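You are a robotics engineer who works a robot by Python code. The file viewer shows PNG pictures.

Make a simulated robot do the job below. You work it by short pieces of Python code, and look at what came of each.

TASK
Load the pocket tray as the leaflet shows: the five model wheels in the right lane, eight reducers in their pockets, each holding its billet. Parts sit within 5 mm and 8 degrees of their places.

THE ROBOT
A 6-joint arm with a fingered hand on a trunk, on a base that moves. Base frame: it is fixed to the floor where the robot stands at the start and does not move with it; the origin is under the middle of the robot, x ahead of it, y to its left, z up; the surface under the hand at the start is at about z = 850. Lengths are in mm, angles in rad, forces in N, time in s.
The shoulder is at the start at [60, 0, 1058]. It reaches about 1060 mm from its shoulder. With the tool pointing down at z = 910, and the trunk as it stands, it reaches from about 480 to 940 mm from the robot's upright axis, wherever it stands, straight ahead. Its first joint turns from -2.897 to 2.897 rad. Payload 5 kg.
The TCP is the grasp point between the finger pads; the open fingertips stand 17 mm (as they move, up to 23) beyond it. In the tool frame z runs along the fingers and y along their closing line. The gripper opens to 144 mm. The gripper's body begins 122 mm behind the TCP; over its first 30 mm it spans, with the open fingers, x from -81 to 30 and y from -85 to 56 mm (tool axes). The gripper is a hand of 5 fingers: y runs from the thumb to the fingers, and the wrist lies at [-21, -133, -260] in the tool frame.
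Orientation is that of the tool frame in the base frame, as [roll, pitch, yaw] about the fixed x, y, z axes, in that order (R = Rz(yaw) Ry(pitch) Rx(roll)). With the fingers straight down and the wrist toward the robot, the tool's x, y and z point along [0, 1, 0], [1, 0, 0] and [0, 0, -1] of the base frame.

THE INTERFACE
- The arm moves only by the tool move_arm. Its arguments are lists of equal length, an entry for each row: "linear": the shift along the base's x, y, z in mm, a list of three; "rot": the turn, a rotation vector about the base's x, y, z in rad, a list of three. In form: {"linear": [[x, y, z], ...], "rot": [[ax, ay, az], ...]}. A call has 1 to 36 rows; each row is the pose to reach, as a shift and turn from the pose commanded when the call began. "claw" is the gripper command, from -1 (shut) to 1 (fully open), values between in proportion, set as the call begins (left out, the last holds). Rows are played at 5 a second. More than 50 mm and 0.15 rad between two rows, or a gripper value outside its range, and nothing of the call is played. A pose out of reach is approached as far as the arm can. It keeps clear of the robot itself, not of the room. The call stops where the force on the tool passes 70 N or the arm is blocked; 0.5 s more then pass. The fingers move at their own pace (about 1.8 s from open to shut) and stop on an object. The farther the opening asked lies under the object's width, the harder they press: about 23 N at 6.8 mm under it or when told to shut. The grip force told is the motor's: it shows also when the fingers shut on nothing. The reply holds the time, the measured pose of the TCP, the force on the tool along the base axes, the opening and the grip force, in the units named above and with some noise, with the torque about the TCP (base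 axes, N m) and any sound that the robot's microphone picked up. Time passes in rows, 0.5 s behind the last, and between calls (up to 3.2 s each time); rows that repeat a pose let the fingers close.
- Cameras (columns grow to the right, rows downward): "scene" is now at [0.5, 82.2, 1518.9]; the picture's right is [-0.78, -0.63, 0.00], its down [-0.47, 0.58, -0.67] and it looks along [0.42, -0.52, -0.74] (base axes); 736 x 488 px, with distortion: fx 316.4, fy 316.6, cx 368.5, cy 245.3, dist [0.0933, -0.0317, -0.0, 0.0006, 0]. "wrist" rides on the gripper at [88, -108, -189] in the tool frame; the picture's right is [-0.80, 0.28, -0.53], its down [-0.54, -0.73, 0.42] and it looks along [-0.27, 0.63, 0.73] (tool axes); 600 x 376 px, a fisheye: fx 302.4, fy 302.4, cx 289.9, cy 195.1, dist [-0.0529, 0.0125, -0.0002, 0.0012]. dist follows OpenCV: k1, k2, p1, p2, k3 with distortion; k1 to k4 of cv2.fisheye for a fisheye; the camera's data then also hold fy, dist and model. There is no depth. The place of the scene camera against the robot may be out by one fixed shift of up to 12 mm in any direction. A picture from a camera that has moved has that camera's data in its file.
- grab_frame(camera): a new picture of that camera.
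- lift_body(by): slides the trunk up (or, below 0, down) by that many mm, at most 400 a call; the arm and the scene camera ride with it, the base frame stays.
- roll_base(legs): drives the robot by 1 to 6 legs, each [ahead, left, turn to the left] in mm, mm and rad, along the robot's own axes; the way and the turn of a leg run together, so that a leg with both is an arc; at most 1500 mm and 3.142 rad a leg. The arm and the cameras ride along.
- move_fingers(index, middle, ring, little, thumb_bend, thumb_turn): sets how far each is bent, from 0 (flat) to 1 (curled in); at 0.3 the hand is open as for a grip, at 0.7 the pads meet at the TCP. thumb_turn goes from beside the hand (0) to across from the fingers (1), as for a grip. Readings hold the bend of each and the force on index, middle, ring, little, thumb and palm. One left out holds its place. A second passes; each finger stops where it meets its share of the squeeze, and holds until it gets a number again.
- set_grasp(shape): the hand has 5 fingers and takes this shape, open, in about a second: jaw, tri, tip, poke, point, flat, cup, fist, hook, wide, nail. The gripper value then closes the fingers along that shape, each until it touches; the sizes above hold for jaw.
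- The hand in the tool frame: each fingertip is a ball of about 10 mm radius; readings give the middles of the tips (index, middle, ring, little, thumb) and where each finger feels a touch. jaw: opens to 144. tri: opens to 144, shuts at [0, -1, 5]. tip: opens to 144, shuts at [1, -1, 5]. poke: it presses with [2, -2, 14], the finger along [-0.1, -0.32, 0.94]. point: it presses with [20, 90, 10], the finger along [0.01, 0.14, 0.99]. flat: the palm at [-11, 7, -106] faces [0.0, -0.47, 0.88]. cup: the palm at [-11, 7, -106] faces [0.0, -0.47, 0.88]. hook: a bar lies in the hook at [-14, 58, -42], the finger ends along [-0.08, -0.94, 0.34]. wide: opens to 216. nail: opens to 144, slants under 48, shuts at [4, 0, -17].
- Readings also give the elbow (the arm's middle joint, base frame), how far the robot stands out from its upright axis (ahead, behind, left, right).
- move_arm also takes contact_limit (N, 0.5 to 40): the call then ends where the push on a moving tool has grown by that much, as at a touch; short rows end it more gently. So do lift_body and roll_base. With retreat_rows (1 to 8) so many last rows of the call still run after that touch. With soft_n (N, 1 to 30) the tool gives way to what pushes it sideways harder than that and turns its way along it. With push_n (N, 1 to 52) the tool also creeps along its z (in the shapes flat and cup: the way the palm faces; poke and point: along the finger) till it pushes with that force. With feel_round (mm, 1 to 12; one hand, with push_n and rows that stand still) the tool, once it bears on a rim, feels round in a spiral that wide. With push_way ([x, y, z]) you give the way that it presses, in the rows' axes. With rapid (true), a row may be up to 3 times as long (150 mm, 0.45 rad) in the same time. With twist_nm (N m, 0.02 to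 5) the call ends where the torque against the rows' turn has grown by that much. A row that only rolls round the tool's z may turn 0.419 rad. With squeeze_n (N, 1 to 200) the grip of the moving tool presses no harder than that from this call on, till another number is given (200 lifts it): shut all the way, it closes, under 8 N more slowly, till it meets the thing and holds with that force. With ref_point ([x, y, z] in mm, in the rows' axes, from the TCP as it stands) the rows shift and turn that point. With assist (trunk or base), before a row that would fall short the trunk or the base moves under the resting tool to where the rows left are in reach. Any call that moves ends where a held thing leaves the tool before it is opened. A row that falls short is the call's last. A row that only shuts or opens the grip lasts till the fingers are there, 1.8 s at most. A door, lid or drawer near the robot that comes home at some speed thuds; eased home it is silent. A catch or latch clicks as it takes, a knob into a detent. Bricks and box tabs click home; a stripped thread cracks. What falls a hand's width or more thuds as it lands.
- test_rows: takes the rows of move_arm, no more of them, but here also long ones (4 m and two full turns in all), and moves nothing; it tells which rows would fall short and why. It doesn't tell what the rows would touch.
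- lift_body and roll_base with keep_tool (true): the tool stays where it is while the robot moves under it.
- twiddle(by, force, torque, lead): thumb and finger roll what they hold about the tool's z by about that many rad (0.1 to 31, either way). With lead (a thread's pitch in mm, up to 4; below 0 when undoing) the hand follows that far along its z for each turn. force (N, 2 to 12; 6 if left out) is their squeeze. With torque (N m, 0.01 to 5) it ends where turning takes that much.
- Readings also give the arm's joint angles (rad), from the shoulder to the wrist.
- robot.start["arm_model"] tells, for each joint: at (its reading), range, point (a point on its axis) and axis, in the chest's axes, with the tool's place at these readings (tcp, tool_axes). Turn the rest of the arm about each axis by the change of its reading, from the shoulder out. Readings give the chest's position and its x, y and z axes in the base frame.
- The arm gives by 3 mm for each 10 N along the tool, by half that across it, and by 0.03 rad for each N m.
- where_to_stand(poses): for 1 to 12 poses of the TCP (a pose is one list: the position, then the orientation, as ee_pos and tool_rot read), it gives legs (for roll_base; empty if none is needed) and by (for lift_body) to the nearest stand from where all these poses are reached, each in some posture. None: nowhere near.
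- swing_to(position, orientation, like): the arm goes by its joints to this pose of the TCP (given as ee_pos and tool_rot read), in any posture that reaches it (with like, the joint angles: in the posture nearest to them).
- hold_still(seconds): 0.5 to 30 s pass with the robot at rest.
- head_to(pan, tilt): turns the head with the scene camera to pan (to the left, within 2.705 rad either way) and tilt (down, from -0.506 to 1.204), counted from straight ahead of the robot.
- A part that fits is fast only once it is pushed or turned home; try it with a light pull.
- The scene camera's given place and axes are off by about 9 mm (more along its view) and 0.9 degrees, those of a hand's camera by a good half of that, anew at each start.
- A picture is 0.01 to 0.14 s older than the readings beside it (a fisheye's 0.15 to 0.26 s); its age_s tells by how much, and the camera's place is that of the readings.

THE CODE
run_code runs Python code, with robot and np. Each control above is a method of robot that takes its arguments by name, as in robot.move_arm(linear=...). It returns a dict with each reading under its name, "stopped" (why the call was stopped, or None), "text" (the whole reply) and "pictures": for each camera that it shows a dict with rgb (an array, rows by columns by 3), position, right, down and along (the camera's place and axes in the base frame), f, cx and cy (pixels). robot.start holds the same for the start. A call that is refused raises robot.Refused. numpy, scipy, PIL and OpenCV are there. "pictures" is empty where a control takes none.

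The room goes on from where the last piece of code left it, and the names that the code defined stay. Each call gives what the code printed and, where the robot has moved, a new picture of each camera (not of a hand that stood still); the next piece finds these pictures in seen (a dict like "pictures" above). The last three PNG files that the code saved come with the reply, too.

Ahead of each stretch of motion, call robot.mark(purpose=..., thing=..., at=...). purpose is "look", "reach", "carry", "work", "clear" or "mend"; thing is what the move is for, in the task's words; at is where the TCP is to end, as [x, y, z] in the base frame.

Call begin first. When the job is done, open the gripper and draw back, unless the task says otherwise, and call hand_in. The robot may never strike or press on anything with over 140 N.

Request:
begin()

```text
The code runs in /workdir/runs/start0.
clock: 0.0
ee_pos: [513.7, 109.0, 1058.7]
tool_rot: [-3.141, 0.0, 1.572]
wrist_force: [0.0, -0.2, -0.4]
ft_torque: [0.0, 0.0, -0.02]
opening: 143.6
grip_force: 0.1
shape: jaw
bend: [0.3, 0.3, 0.3, 0.3, 0.3, 0.97]
finger forces: [0.1, 0.1, 0.1, 0.1, 0.0, 0.1]
fingertips: [[8.7, 81.7, 4.1], [-16.6, 81.6, 6.3], [-39.2, 82.8, -0.1], [-61.0, 79.6, -26.1], [0.3, -83.3, 3.0]]
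joint angles: [-0.264, -0.314, 0.0, 2.192, -0.457, 0.757, 0.225]
elbow: [-10.5, -16.7, 1405.1]
trunk travel left (down, up): [-467.0, 123.0]
robot x, y, heading: [0.1, -2.9, -0.002]
stands out: [621.0, 319.0, 319.0, 319.0]
chest position: [0.3, 0.8, 1058.7]
chest axes: [[1.0, 0.0, -0.0003], [0.0, 1.0, -0.0006], [0.0003, 0.0006, 1.0]]
head pan, tilt: [-0.892, 0.834]
at 0 s; pictures: scene, wrist
```

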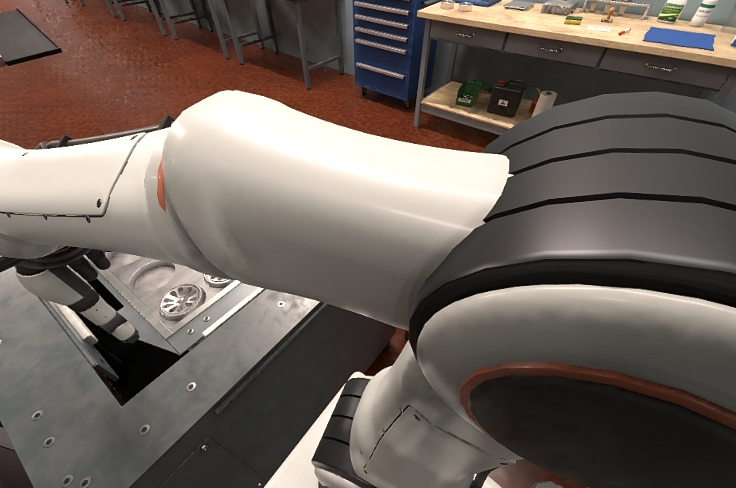

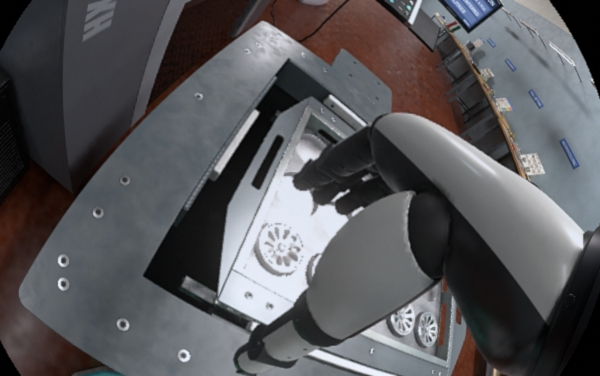

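```python
import numpy as np, cv2
from PIL import Image
s=robot.start
for k,v in s.items():
    if k not in('pictures','text'): print(k,v)
for c,p in s['pictures'].items():
    print(c,{k:v for k,v in p.items() if k!='rgb'})
    Image.fromarray(p['rgb']).resize((p['rgb'].shape[1]*2,p['rgb'].shape[0]*2),Image.LANCZOS).save(c+'0.png')
print([m for m in dir(robot) if not m.startswith('_')])
```

```text
stopped None
clock 0.0
ee_pos [513.7, 109.0, 1058.7]
tool_rot [-3.141, 0.0, 1.572]
wrist_force [0.0, -0.2, -0.4]
ft_torque [0.0, 0.0, -0.02]
opening 143.6
grip_force 0.1
shape jaw
bend [0.3, 0.3, 0.3, 0.3, 0.3, 0.97]
finger forces [0.1, 0.1, 0.1, 0.1, 0.0, 0.1]
fingertips [[8.7, 81.7, 4.1], [-16.6, 81.6, 6.3], [-39.2, 82.8, -0.1], [-61.0, 79.6, -26.1], [0.3, -83.3, 3.0]]
joint angles [-0.264, -0.314, 0.0, 2.192, -0.457, 0.757, 0.225]
elbow [-10.5, -16.7, 1405.1]
trunk travel left (down, up) [-467.0, 123.0]
robot x, y, heading [0.1, -2.9, -0.002]
stands out [621.0, 319.0, 319.0, 319.0]
chest position [0.3, 0.8, 1058.7]
chest axes [[1.0, 0.0, -0.0003], [0.0, 1.0, -0.0006], [0.0003, 0.0006, 1.0]]
head pan, tilt [-0.892, 0.834]
arm_model {'at': [-0.26407, -0.31346, 0.0, 2.19144, -0.45745, 0.75677, 0.22567], 'range': [[-2.86234, 2.86234], [-1.46608, 2.05949], [0.0, 0.0], [0.03491, 2.56563], [-2.86234, 2.86234], [-2.86234, 2.86234], [-3.00197, 3.00197]], 'point': [[59.7, -0.5, -171.4], [59.7, -0.6, 0.3], [28.0, -9.2, 101.2], [-9.8, -19.5, 348.8], [122.4, 16.2, 346.5], [379.1, 85.6, 262.2], [421.3, 85.7, 206.3]], 'axis': [[0.0003, 0.0006, -1.0], [-0.2609, 0.9654, 0.0005], [0.0, 0.0, 0.0], [-0.2609, 0.9654, 0.0005], [0.9203, 0.2489, -0.302], [0.146, 0.8445, -0.5152], [0.602, 0.001, -0.7985]], 'slides': [False, False, False, False, False, False, False], 'tcp': [512.5, 107.2, 2.1], 'tool_axes':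 [[-0.0003, 1.0, 0.001], [1.0, 0.0003, 0.0002], [0.0002, 0.001, -1.0]]}
scene {'position': array([5.0000e-01, 8.2200e+01, 1.5189e+03]), 'right': array([-7.781e-01, -6.281e-01,  6.000e-04]), 'down': array([-0.4655,  0.576 , -0.6719]), 'along': array([ 0.4217, -0.5231, -0.7406]), 'f': 316.4, 'cx': 368.5, 'cy': 245.3, 'fy': 316.6, 'dist': array([ 0.0933, -0.0317, -0.    ,  0.0006,  0.    ]), 'model': 'radial', 'age_s': 0.046}
wrist {'position': array([ 405.1,  196.2, 1245.9]), 'right': array([ 0.2847, -0.7967,  0.5333]), 'down': array([-0.7253, -0.5427, -0.4236]), 'along': array([ 0.6269, -0.2662, -0.7323]), 'f': 302.4, 'cx': 289.9, 'cy': 195.1, 'fy': 302.4, 'dist': array([-0.0529,  0.0125, -0.0002,  0.0012]), 'model': 'fisheye', 'age_s': 0.182}
['Refused', 'start']
at 0 s; pictures: scene0.png, wrist0.png
```

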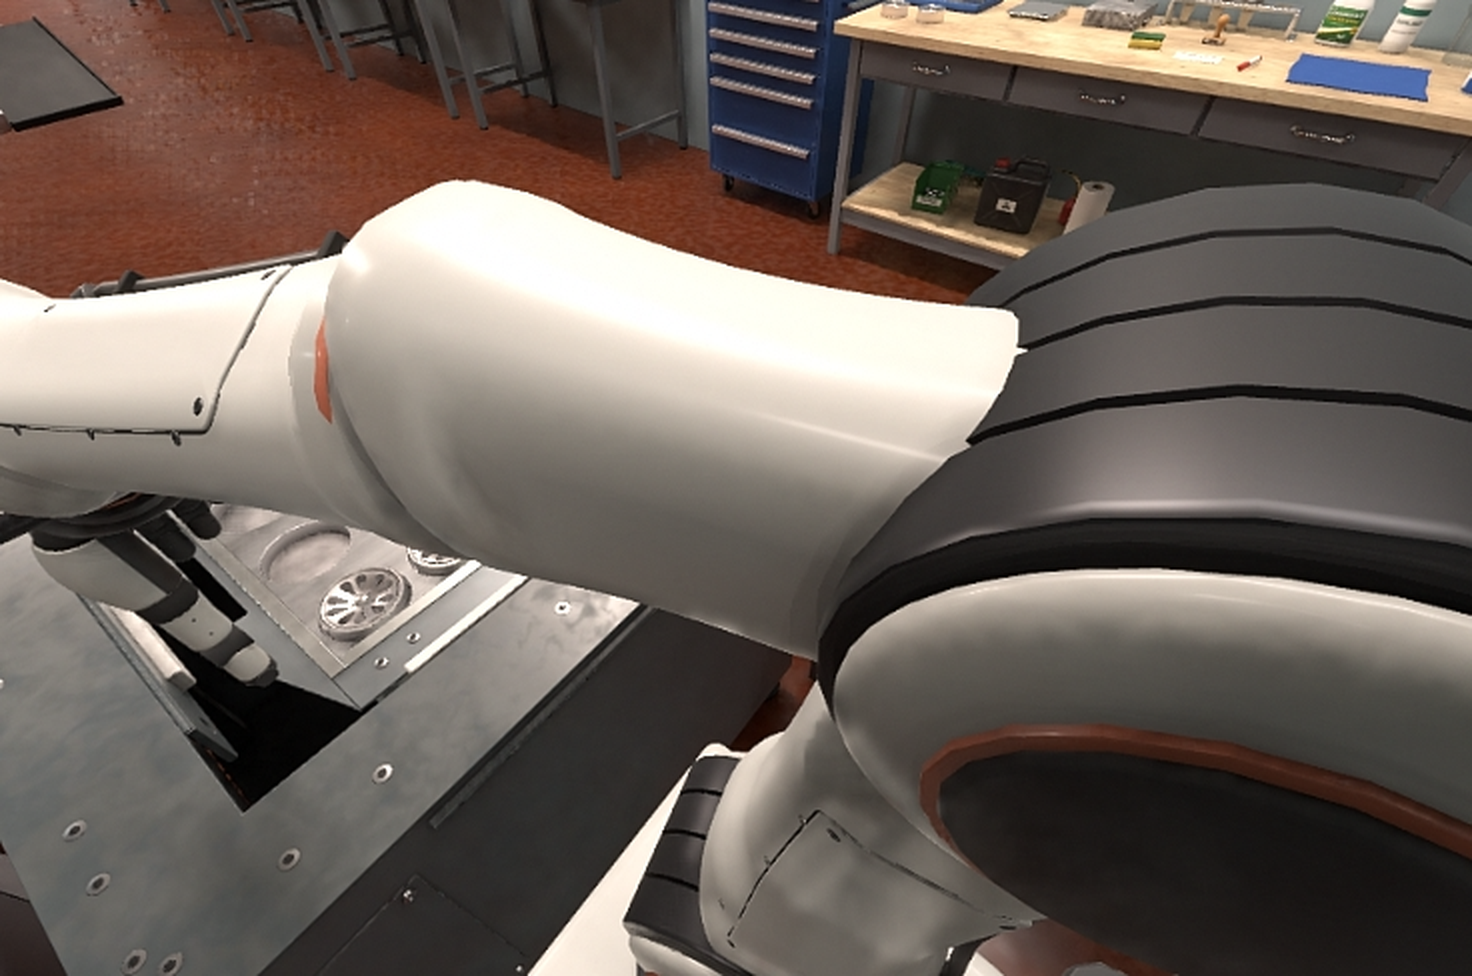

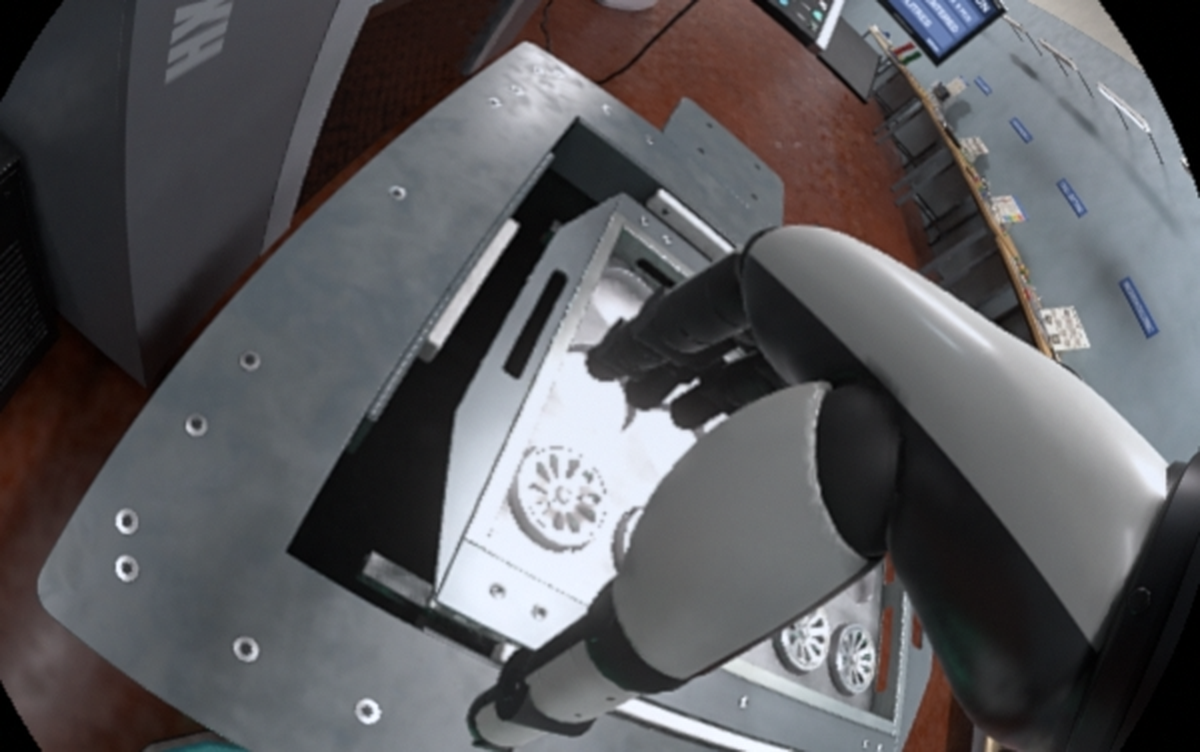

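```python
def save(p,name,k=2,box=None):
    im=Image.fromarray(p['rgb'])
    if box: im=im.crop(box)
    im.resize((int(im.width*k),int(im.height*k)),Image.LANCZOS).save(name)
def show(r,keys=('clock','ee_pos','tool_rot','wrist_force','ft_torque','opening','grip_force','stopped')):
    print({k:r.get(k) for k in keys})
robot.mark(purpose="look",thing="pocket tray and leaflet",at=[513.7,109.0,1058.7])
r=robot.head_to(pan=-0.1,tilt=0.75)
print(r['text'])
p=robot.grab_frame(camera='scene')
print(p.keys())
```

```text
clock: 1.5
ee_pos: [513.4, 108.7, 1058.8]
tool_rot: [-3.139, 0.0, 1.572]
wrist_force: [-0.3, -0.2, 0.3]
ft_torque: [0.0, 0.0, -0.02]
opening: 143.6
grip_force: 0.0
shape: jaw
bend: [0.3, 0.3, 0.3, 0.3, 0.3, 0.97]
finger forces: [0.0, 0.1, 0.1, 0.1, 0.0, 0.0]
fingertips: [[8.7, 81.7, 4.1], [-16.6, 81.6, 6.3], [-39.2, 82.8, -0.1], [-61.0, 79.6, -26.1], [0.3, -83.3, 3.0]]
joint angles: [-0.264, -0.314, 0.0, 2.192, -0.457, 0.757, 0.225]
elbow: [-9.9, -20.0, 1407.2]
trunk travel left (down, up): [-467.0, 123.0]
robot x, y, heading: [0.1, -2.9, -0.002]
stands out: [621.0, 319.0, 319.0, 319.0]
chest position: [0.3, 0.8, 1058.7]
chest axes: [[1.0, 0.0, -0.0003], [0.0, 1.0, -0.0006], [0.0003, 0.0006, 1.0]]
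head pan, tilt: [-0.099, 0.75]
dict_keys(['stopped', 'text', 'taken', 'pictures'])
at 2 s; pictures: scene, wrist
```

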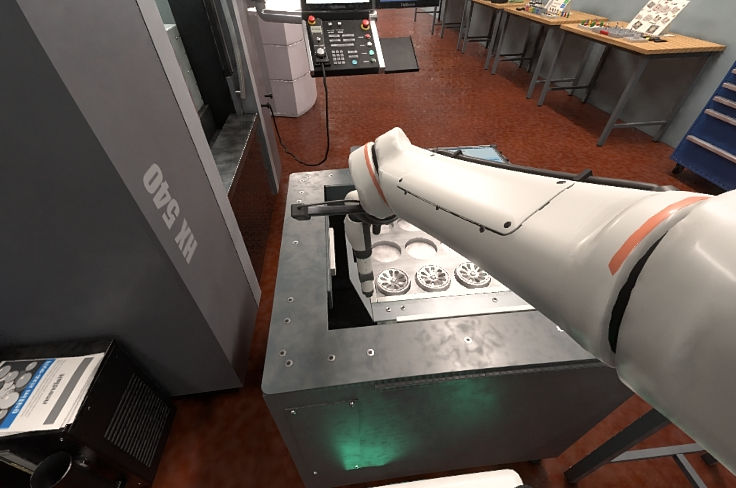

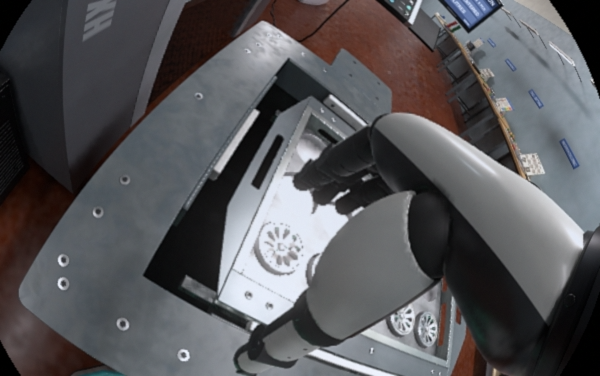

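```python
p=seen['scene']; print({k:v for k,v in p.items() if k!='rgb'})
P1=p
save(p,'a.png',4,(250,120,600,400))
save(p,'b.png',5,(0,330,200,488))
def ray(p,u,v):
    K=np.array([[p['f'],0,p['cx']],[0,p['fy'],p['cy']],[0,0,1]])
    pt=np.array([[[u,v]]],float)
    if p['model']=='fisheye': x=cv2.fisheye.undistortPoints(pt,K,np.array(p['dist'],float))[0,0]
    else: x=cv2.undistortPointsIter(pt,K,np.array(p['dist'],float),None,None,(3,50,1e-9))[0,0]
    d=x[0]*np.array(p['right'])+x[1]*np.array(p['down'])+np.array(p['along'])
    return d/np.linalg.norm(d)
def onz(p,u,v,z):
    d=ray(p,u,v); o=np.array(p['position']); return o+d*(z-o[2])/d[2]
def proj(p,X):
    X=np.atleast_2d(np.array(X,float))-np.array(p['position'])
    c=np.stack([X@np.array(p['right']),X@np.array(p['down']),X@np.array(p['along'])],1)
    x=c[:,0]/c[:,2]; y=c[:,1]/c[:,2]; d=p['dist']
    if p['model']=='fisheye':
        rr=np.hypot(c[:,0],c[:,1])+1e-12; th=np.arctan2(rr,c[:,2]); td=th*(1+d[0]*th**2+d[1]*th**4+d[2]*th**6+d[3]*th**8)
        xd=c[:,0]/rr*td; yd=c[:,1]/rr*td
    else:
        r2=x*x+y*y; k=1+d[0]*r2+d[1]*r2**2+d[4]*r2**3
        xd=x*k+2*d[2]*x*y+d[3]*(r2+2*x*x); yd=y*k+d[2]*(r2+2*y*y)+2*d[3]*x*y
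    return np.stack([p['f']*xd+p['cx'],p['fy']*yd+p['cy']],1)
for uv in [(393,281),(432,277),(473,273),(262,392),(290,173),(328,329),(325,185),(500,146),(590,358)]:
    print(uv,onz(p,*uv,850).round())
```

```text
{'position': array([  41. ,  146.6, 1527.2]), 'right': array([-9.95e-02, -9.95e-01,  6.00e-04]), 'down': array([-0.6782,  0.0673, -0.7318]), 'along': array([ 0.7281, -0.0732, -0.6816]), 'f': 316.4, 'cx': 368.5, 'cy': 245.3, 'fy': 316.6, 'dist': array([ 0.0933, -0.0317, -0.    ,  0.0006,  0.    ]), 'model': 'radial', 'age_s': 0.037}
(393, 281) [612.  20. 850.]
(432, 277) [616. -91. 850.]
(473, 273) [ 620. -210.  850.]
(262, 392) [345. 337. 850.]
(290, 173) [1229.  351.  850.]
(328, 329) [477. 202. 850.]
(325, 185) [1126.  209.  850.]
(500, 146) [1369. -592.  850.]
(590, 358) [ 354. -375.  850.]
at 2 s; pictures: a.png, b.png
```

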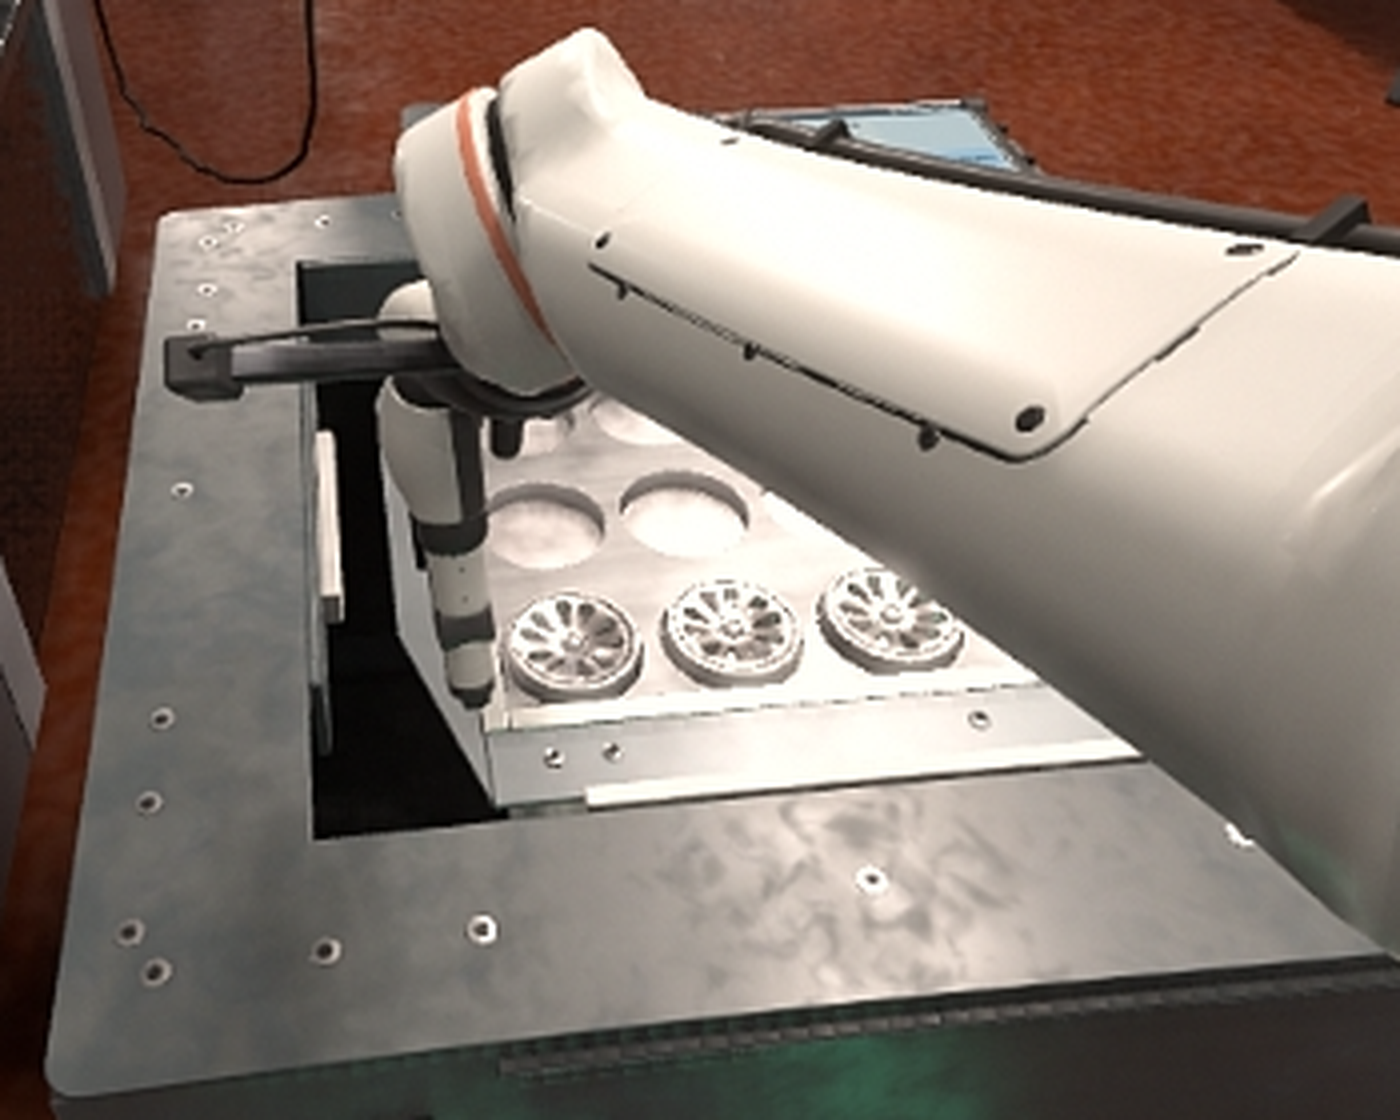

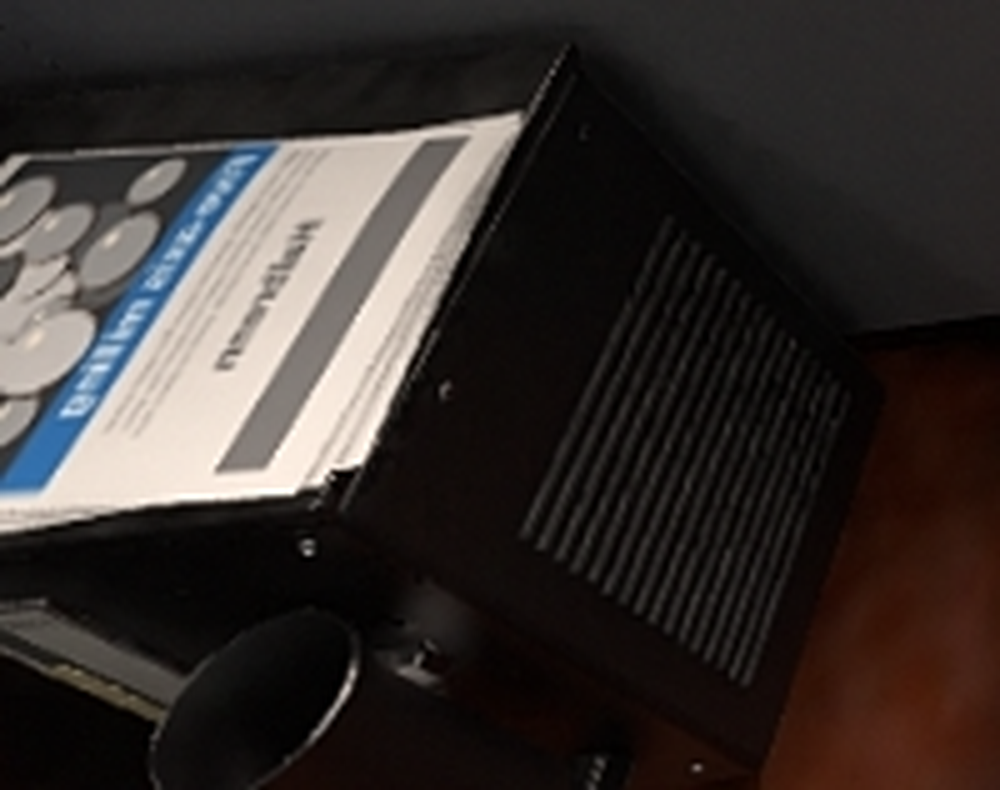

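```python
from scipy.spatial.transform import Rotation as Rot, Slerp
R0=np.array([[0,1,0],[1,0,0],[0,0,-1.]]).T
def Rz(a): return Rot.from_rotvec([0,0,a]).as_matrix()
def Rax(v): return Rot.from_rotvec(v).as_matrix()
def Rof(r): return Rot.from_euler('xyz',r['tool_rot']).as_matrix()
def rpy(R): return Rot.from_matrix(R).as_euler('xyz').tolist()
class S: pass
S.p=np.array([513.7,109.0,1058.7]); S.R=R0.copy(); S.last=r
def plan(wps,step=45,rstep=0.13,blend=40,ease=True):
    """wps: list of (pos,R); returns absolute rows, corners rounded, eased"""
    P=[S.p]+[np.array(w[0],float) for w in wps]; Rs=[S.R]
    for w in wps: Rs.append(Rs[-1] if w[1] is None else w[1])
    cost=[max(np.linalg.norm(P[i+1]-P[i])/step,Rot.from_matrix(Rs[i+1]@Rs[i].T).magnitude()/rstep,1e-3) for i in range(len(P)-1)]
    T=np.r_[0,np.cumsum(cost)]
    sl=Slerp(T,Rot.from_matrix(np.array(Rs)))
    P=np.array(P)
    def pos(t):
        x=np.array([np.interp(t,T,P[:,k]) for k in range(3)])
        for i in range(1,len(P)-1):
            l0=np.linalg.norm(P[i]-P[i-1]); l1=np.linalg.norm(P[i+1]-P[i])
            if l0<1e-6 or l1<1e-6: continue
            a=min(blend/l0,0.5)*cost[i-1]; b=min(blend/l1,0.5)*cost[i]
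            if T[i]-a<t<T[i]+b:
                u=0.5*(t-T[i]+a)/a if t<T[i] else 0.5+0.5*(t-T[i])/b
                A=P[i]+(P[i-1]-P[i])*a/cost[i-1]; B=P[i]+(P[i+1]-P[i])*b/cost[i]
                x=(1-u)**2*A+2*u*(1-u)*P[i]+u*u*B
        return x
    n=max(1,int(np.ceil(T[-1])))
    w=np.ones(n)
    if ease and T[-1]>1.0:
        w=np.r_[0.5,np.ones(max(0,int(np.ceil(T[-1]-1.3)))),0.55,0.25]
    ts=np.cumsum(w)/w.sum()*T[-1]; ts[-1]=T[-1]
    return [(pos(t),sl(min(t,T[-1])).as_matrix()) for t in ts]
def rel(rows):
    return dict(linear=[(p-S.p).round(2).tolist() for p,_ in rows],rot=[Rot.from_matrix(R@S.R.T).as_rotvec().round(5).tolist() for _,R in rows])
def test(wps,**k):
    rows=[(np.array(w[0],float),S.R if w[1] is None else w[1]) for w in wps]
    t=robot.test_rows(**rel(rows)); print(t['text']); return t
def play(rows,quiet=False,**kw):
    for i in range(0,len(rows),36):
        ch=rows[i:i+36]
        r=robot.move_arm(**rel(ch),**kw); S.last=r
        if r['stopped']:
            S.p=np.array(r['ee_pos']); S.R=Rof(r); print('STOPPED',r['stopped']); break
        S.p,S.R=ch[-1][0].copy(),ch[-1][1].copy()
    if not quiet: show(r)
    return r
def go(wps,step=45,rstep=0.13,blend=40,hold=0,ease=True,quiet=False,**kw):
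    rows=plan(wps,step,rstep,blend,ease); rows+= [rows[-1]]*hold
    return play(rows,quiet=quiet,**kw)
test([([520,-100,1180],Rz(-0.3)@R0),([450,-330,1200],Rz(-0.7)@R0)])
print(onz(P1,243,387,0).round(), onz(P1,575,480,0).round(), onz(P1,310,488,0).round(),onz(P1,557,455,0).round())
```

```text
every row is in reach
fingertips at the last pose, as now bent (base frame): [[517.0, -376.0, 1196.0], [502.0, -396.0, 1195.0], [488.0, -414.0, 1201.0], [471.0, -429.0, 1227.0], [386.0, -278.0, 1198.0]]
[760. 666.   0.] [ 286. -671.    0.] [351. 338.   0.] [ 368. -648.    0.]
at 2 s; pictures: scene, wrist
```

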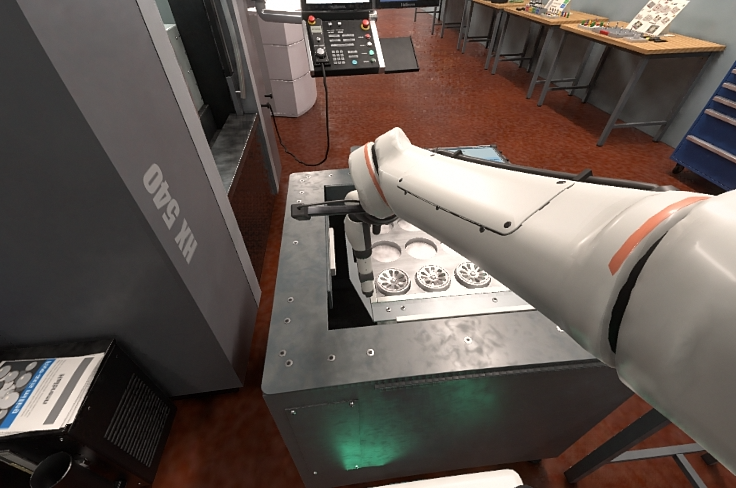

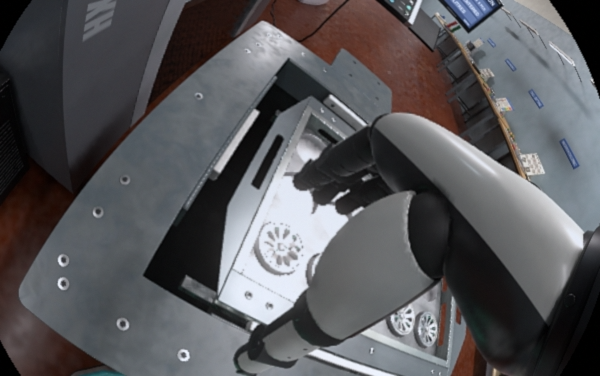

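```python
robot.mark(purpose="look",thing="pocket tray, leaflet and parts",at=[430,-330,1200])
r=go([([520,-80,1170],Rz(-0.35)@R0),([430,-330,1200],Rz(-0.85)@R0)],blend=120)
print(r['text'])
```

```text
{'clock': 4.5, 'ee_pos': [433.0, -332.2, 1201.0], 'tool_rot': [-3.138, -0.007, 0.723], 'wrist_force': [-0.6, 0.1, -0.5], 'ft_torque': [-0.01, 0.02, 0.02], 'opening': 143.6, 'grip_force': 0.0, 'stopped': None}
clock: 4.5
ee_pos: [433.0, -332.2, 1201.0]
tool_rot: [-3.138, -0.007, 0.723]
wrist_force: [-0.6, 0.1, -0.5]
ft_torque: [-0.01, 0.02, 0.02]
opening: 143.6
grip_force: 0.0
shape: jaw
bend: [0.3, 0.3, 0.3, 0.3, 0.3, 0.97]
finger forces: [0.1, 0.0, 0.0, 0.0, 0.1, 0.0]
fingertips: [[8.7, 81.7, 4.1], [-16.6, 81.6, 6.3], [-39.2, 82.8, -0.1], [-60.9, 79.8, -27.3], [0.3, -83.3, 3.0]]
joint angles: [0.747, -0.232, 0.0, 1.778, -0.372, 1.121, -0.18]
elbow: [25.3, 29.5, 1410.1]
joints allow a turn about the tool's z of: [1.92, -1.92]
trunk travel left (down, up): [-467.0, 123.0]
robot x, y, heading: [0.1, -2.9, -0.002]
stands out: [510.0, 319.0, 319.0, 448.0]
chest position: [0.6, -0.2, 1058.5]
chest axes: [[1.0, 0.0, -0.0003], [0.0, 1.0, 0.0003], [0.0003, -0.0003, 1.0]]
head pan, tilt: [-0.099, 0.749]
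at 5 s; pictures: scene, wrist
```

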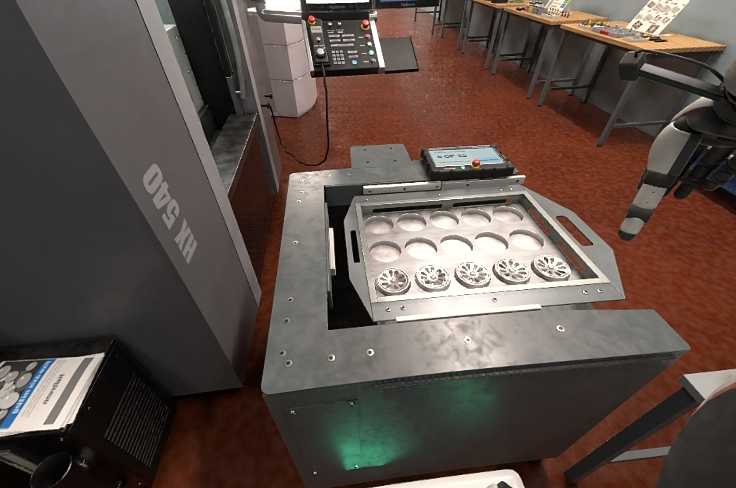

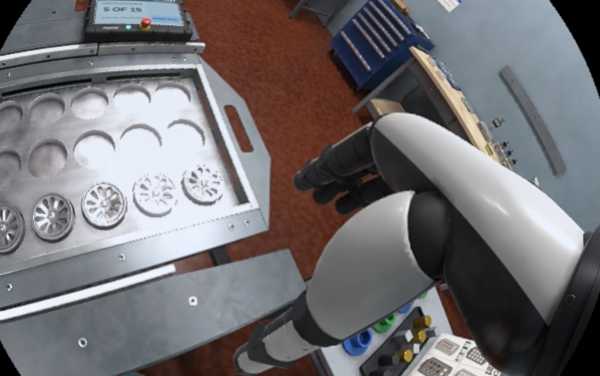

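```python
P2=seen['scene']; W2=seen['wrist']
save(P2,'a.png',5,(330,135,640,335))
save(W2,'b.png',7,(310,270,510,376))
save(W2,'c.png',4,(0,0,300,300))
for uv in [(682,375),(703,403),(736,372)]: print(uv,onz(P2,*uv,850).round(),onz(P2,*uv,750).round())
for uv in [(357,345),(385,325),(410,345),(440,370),(435,290),(320,350)]: print(uv,onz(W2,*uv,850).round(),onz(W2,*uv,750).round())
```

```text
(682, 375) [ 304. -539.  850.] [ 343. -639.  750.]
(703, 403) [ 248. -534.  850.] [ 279. -634.  750.]
(736, 372) [ 301. -654.  850.] [ 339. -771.  750.]
(357, 345) [ 183. -657.  850.] [ 137. -743.  750.]
(385, 325) [ 173. -775.  850.] [ 126. -883.  750.]
(410, 345) [  62. -839.  850.] [  -6. -958.  750.]
(440, 370) [-114. -934.  850.] [ -215. -1071.   750.]
(435, 290) [  131. -1080.   850.] [   76. -1244.   750.]
(320, 350) [ 231. -555.  850.] [ 194. -622.  750.]
at 5 s; pictures: a.png, b.png, c.png
```

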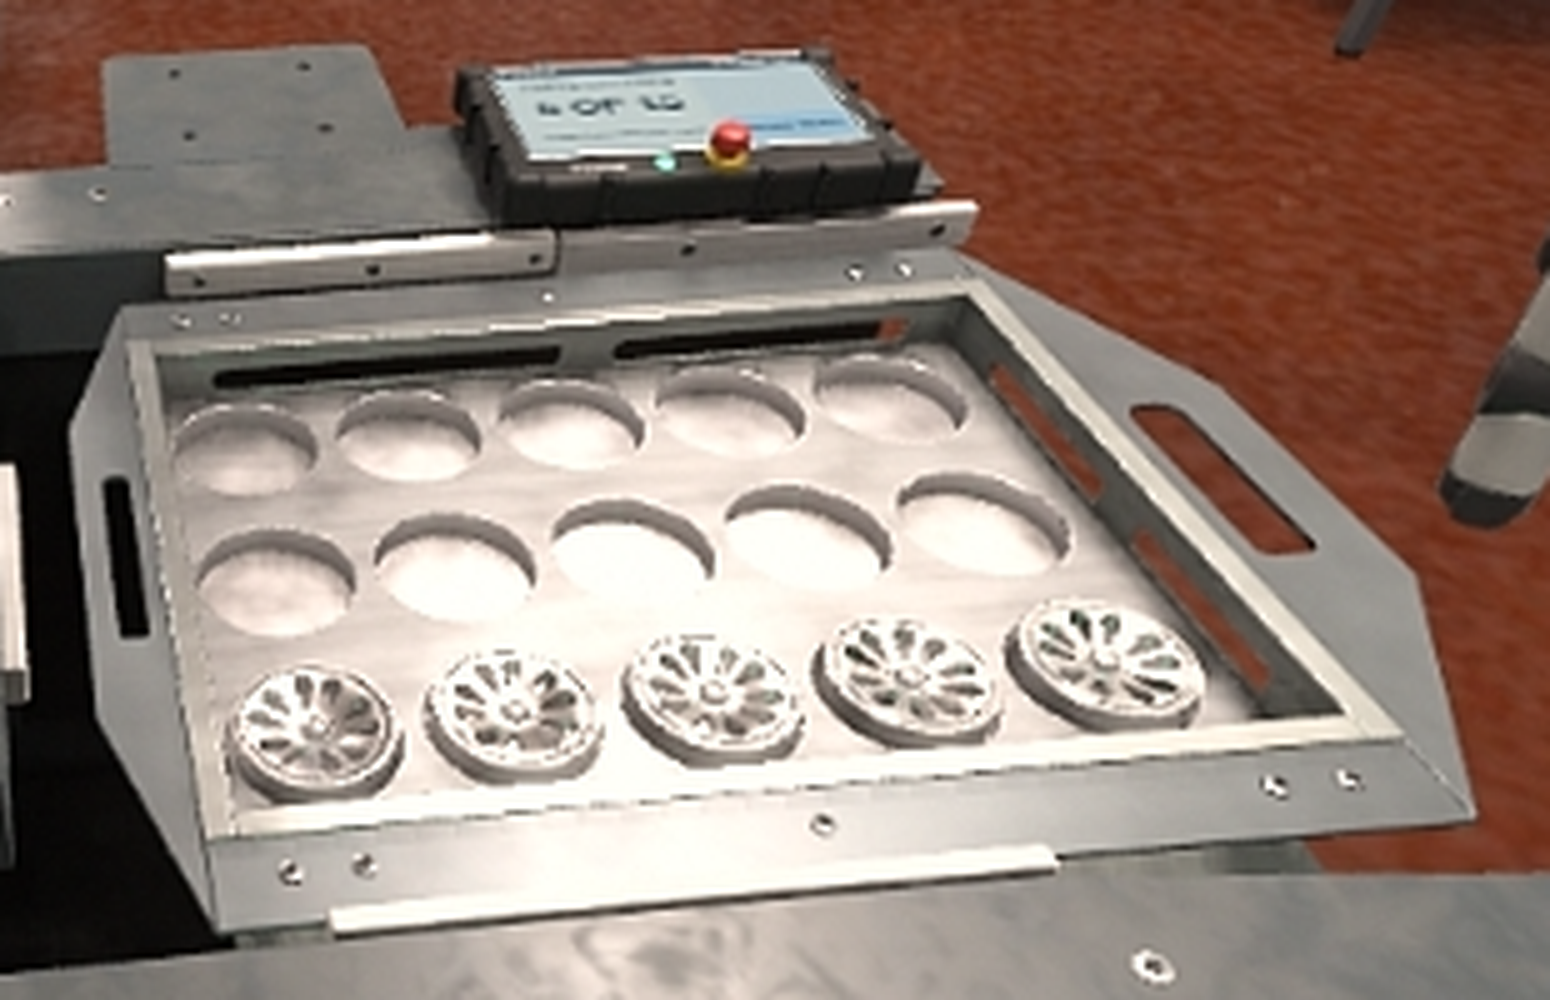

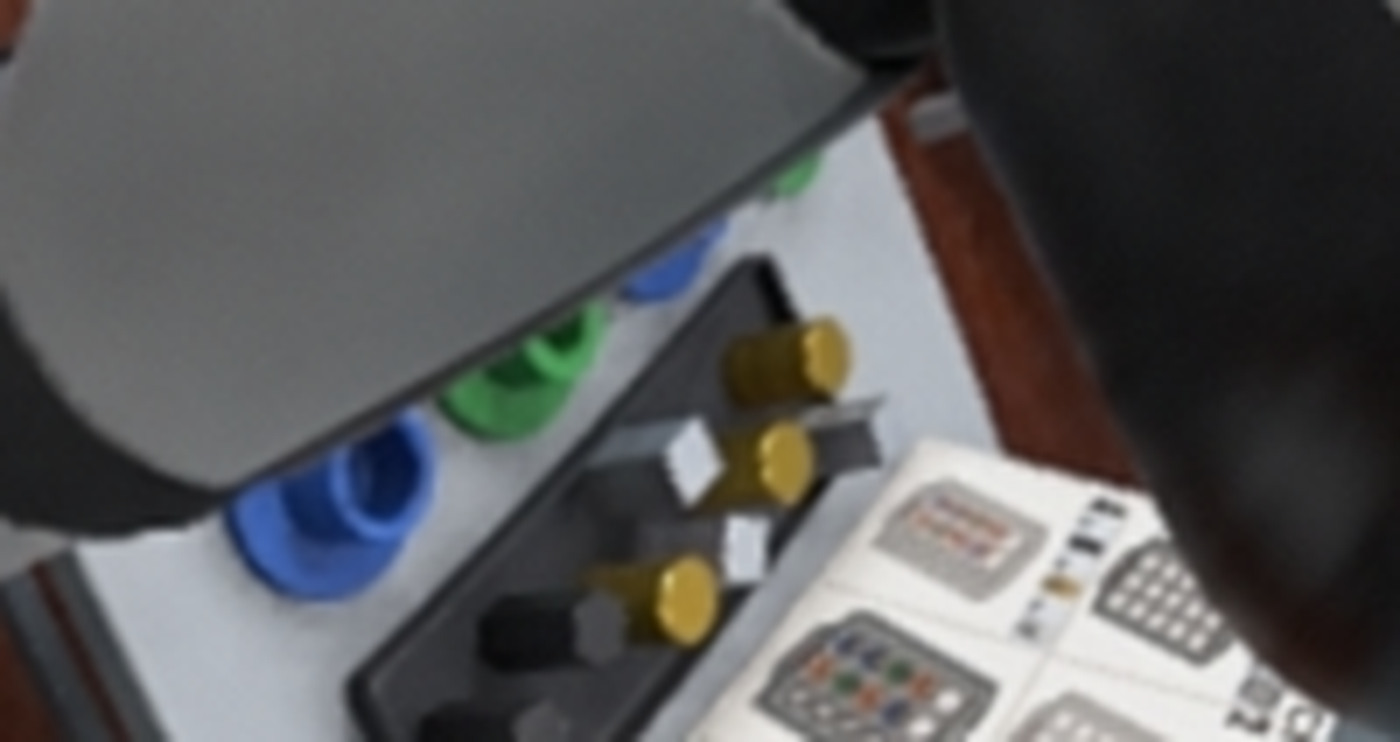

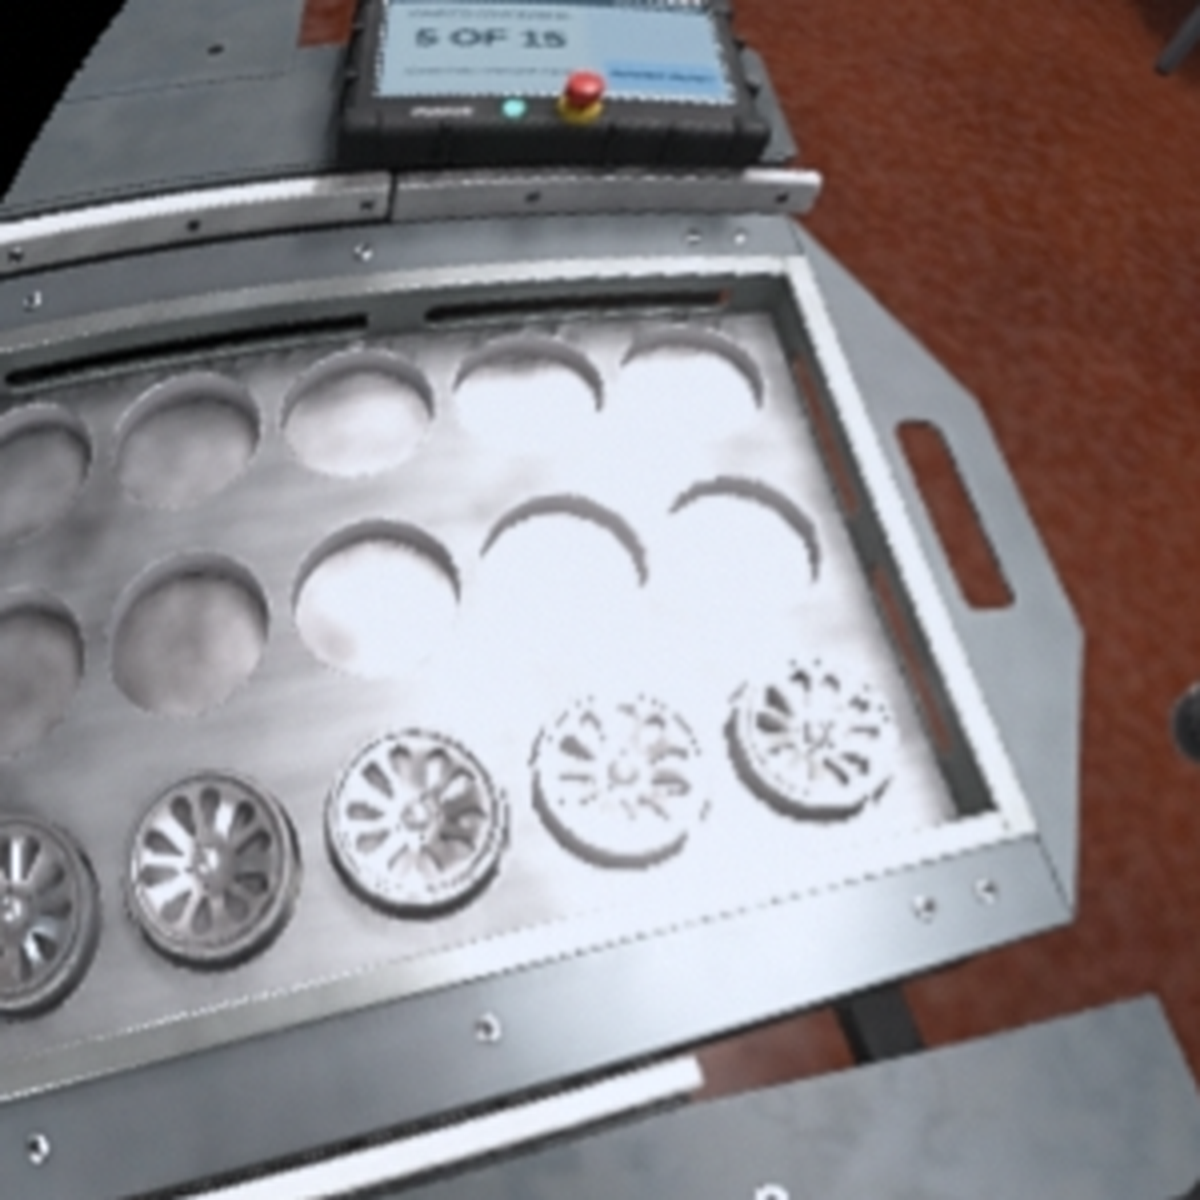

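```python
def wcam(p,R):
    return dict(position=np.array(p)+R@np.array([88,-108,-189.]),right=R@R0.T@np.array(robot.start['pictures']['wrist']['right']),down=R@R0.T@np.array(robot.start['pictures']['wrist']['down']),along=R@R0.T@np.array(robot.start['pictures']['wrist']['along']),f=302.4,fy=302.4,cx=289.9,cy=195.1,dist=W2['dist'],model='fisheye')
for pos,yaw in [([350,-600,1170],-2.5),([330,-620,1150],-2.7),([250,-650,1120],-2.8)]:
    R=Rz(yaw)@R0
    print(pos,yaw,wcam(pos,R)['position'].round(),proj(wcam(pos,R),[[0,-950,850],[0,-550,850],[-120,-950,1100],[-120,-550,1100],[280,-560,850],[280,-1000,850]]).round().tolist())
    test([([400,-480,1200],Rz(-1.7)@R0),(pos,R)])
```

```text
[350, -600, 1170] -2.5 [ 489. -606. 1359.] [[256.0, 114.0], [333.0, 255.0], [344.0, 51.0], [439.0, 196.0], [233.0, 308.0], [147.0, 111.0]]
every row is in reach
fingertips at the last pose, as now bent (base frame): [[290.0, -657.0, 1166.0], [274.0, -637.0, 1165.0], [259.0, -620.0, 1171.0], [249.0, -600.0, 1198.0], [416.0, -551.0, 1168.0]]
[330, -620, 1150] -2.7 [ 465. -653. 1339.] [[223.0, 100.0], [325.0, 236.0], [310.0, 22.0], [428.0, 164.0], [235.0, 313.0], [108.0, 119.0]]
every row is in reach
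fingertips at the last pose, as now bent (base frame): [[260.0, -664.0, 1146.0], [248.0, -642.0, 1145.0], [237.0, -621.0, 1151.0], [231.0, -600.0, 1178.0], [404.0, -586.0, 1148.0]]
[250, -650, 1120] -2.8 [ 381. -697. 1309.] [[191.0, 105.0], [317.0, 251.0], [285.0, 8.0], [430.0, 166.0], [225.0, 354.0], [62.0, 145.0]]
every row is in reach
fingertips at the last pose, as now bent (base frame): [[176.0, -687.0, 1116.0], [167.0, -664.0, 1115.0], [158.0, -642.0, 1121.0], [153.0, -620.0, 1148.0], [327.0, -623.0, 1118.0]]
at 5 s; pictures: scene, wrist
```

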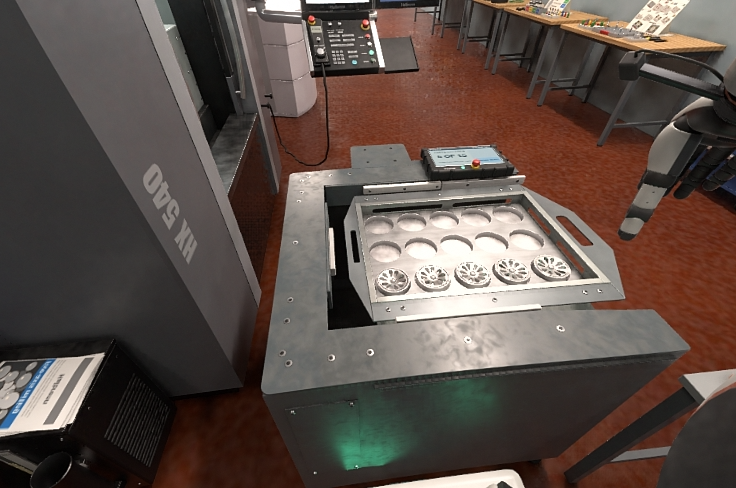

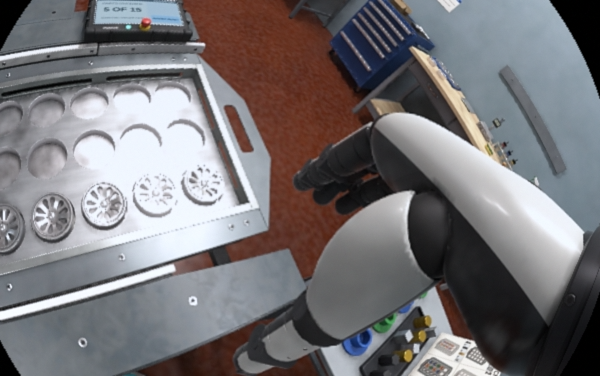

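```python
def grab(cam,n=5):
    ps=[robot.grab_frame(camera=cam)['pictures'][cam] for _ in range(n)]
    p=dict(ps[-1]); p['rgb']=np.mean([q['rgb'].astype(float) for q in ps],0).round().astype(np.uint8)
    for k in('position','right','down','along'): p[k]=np.mean([np.array(q[k]) for q in ps],0)
    p['ee']=np.array(S.last['ee_pos']); p['R']=Rof(S.last)
    return p
P2=grab('scene',6); W2=grab('wrist',6)
print(W2['position'],W2['right'],W2['down'],W2['along'])
pts=[[0,-950,850],[0,-550,850],[-120,-950,1100],[-120,-550,1100],[280,-560,850],[280,-1000,850]]
for pos,yaw,tl in [([330,-560,1150],-2.9,0.3),([300,-560,1120],-3.0,0.3),([300,-540,1120],-2.9,0.45),([300,-560,1120],-3.1,0.2)]:
    R=Rz(yaw)@Rax([0,-tl,0])@R0
    print(pos,yaw,wcam(pos,R)['position'].round(),proj(wcam(pos,R),pts).round().tolist())
    test([([400,-480,1200],Rz(-1.8)@R0),(pos,R)])
```

```text
[ 428.1 -195.1 1388.6] [-0.4119 -0.7435  0.5268] [-0.8851  0.189  -0.4253] [ 0.2167 -0.6414 -0.7359]
[330, -560, 1150] -2.9 [ 505. -607. 1299.] [[137.0, 128.0], [258.0, 241.0], [211.0, 39.0], [342.0, 148.0], [188.0, 328.0], [32.0, 154.0]]
every row is in reach
fingertips at the last pose, as now bent (base frame): [[255.0, -589.0, 1170.0], [248.0, -565.0, 1169.0], [243.0, -542.0, 1175.0], [248.0, -518.0, 1200.0], [405.0, -542.0, 1124.0]]
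[300, -560, 1120] -3.0 [ 470. -625. 1269.] [[113.0, 119.0], [249.0, 232.0], [189.0, 19.0], [335.0, 128.0], [184.0, 336.0], [1.0, 157.0]]
every row is in reach
fingertips at the last pose, as now bent (base frame): [[222.0, -581.0, 1140.0], [218.0, -557.0, 1139.0], [215.0, -534.0, 1145.0], [223.0, -510.0, 1170.0], [377.0, -550.0, 1094.0]]
[300, -540, 1120] -2.9 [ 495. -583. 1243.] [[111.0, 142.0], [239.0, 259.0], [188.0, 50.0], [324.0, 157.0], [166.0, 350.0], [1.0, 160.0]]
every row is in reach
fingertips at the last pose, as now bent (base frame): [[228.0, -568.0, 1152.0], [221.0, -544.0, 1151.0], [217.0, -521.0, 1157.0], [226.0, -496.0, 1180.0], [370.0, -524.0, 1082.0]]
[300, -560, 1120] -3.1 [ 447. -642. 1284.] [[104.0, 102.0], [248.0, 207.0], [177.0, -7.0], [332.0, 100.0], [189.0, 320.0], [-7.0, 158.0]]
every row is in reach
fingertips at the last pose, as now bent (base frame): [[219.0, -574.0, 1132.0], [217.0, -549.0, 1131.0], [216.0, -526.0, 1137.0], [224.0, -503.0, 1163.0], [380.0, -558.0, 1102.0]]
at 5 s; pictures: scene, wrist
```

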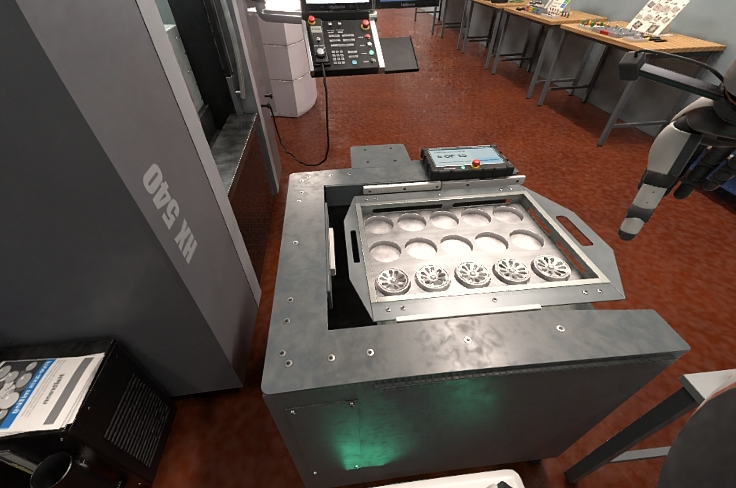

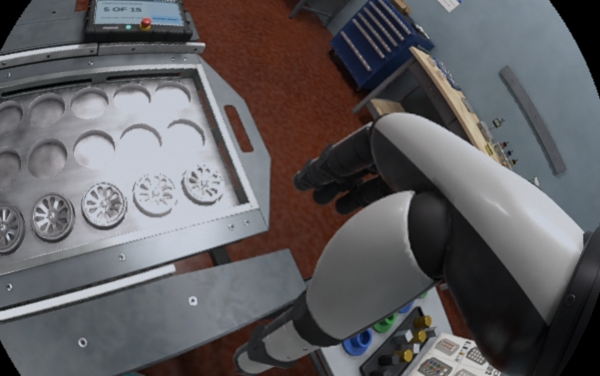

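```python
robot.mark(purpose="look",thing="leaflet",at=[280,-570,1120])
R=Rz(-2.85)@Rax([0,-0.3,0])@R0
r=go([([390,-490,1180],Rz(-1.85)@Rax([0,-0.12,0])@R0),([280,-570,1120],R)],blend=100,rstep=0.14)
print(r['joint angles'],r['elbow'])
W3=grab('wrist',6); P3=grab('scene',4)
save(W3,'a.png',4,(0,0,400,376))
```

```text
{'clock': 8.9, 'ee_pos': [278.6, -569.1, 1120.2], 'tool_rot': [2.845, 0.0, -1.278], 'wrist_force': [0.5, 0.1, 0.0], 'ft_torque': [-0.01, -0.02, 0.03], 'opening': 143.6, 'grip_force': 0.1, 'stopped': None}
[0.878, 0.571, 0.0, 1.101, -1.724, 2.307, 1.052] [205.0, -171.6, 1336.0]
at 9 s; pictures: scene, wrist, a.png
```

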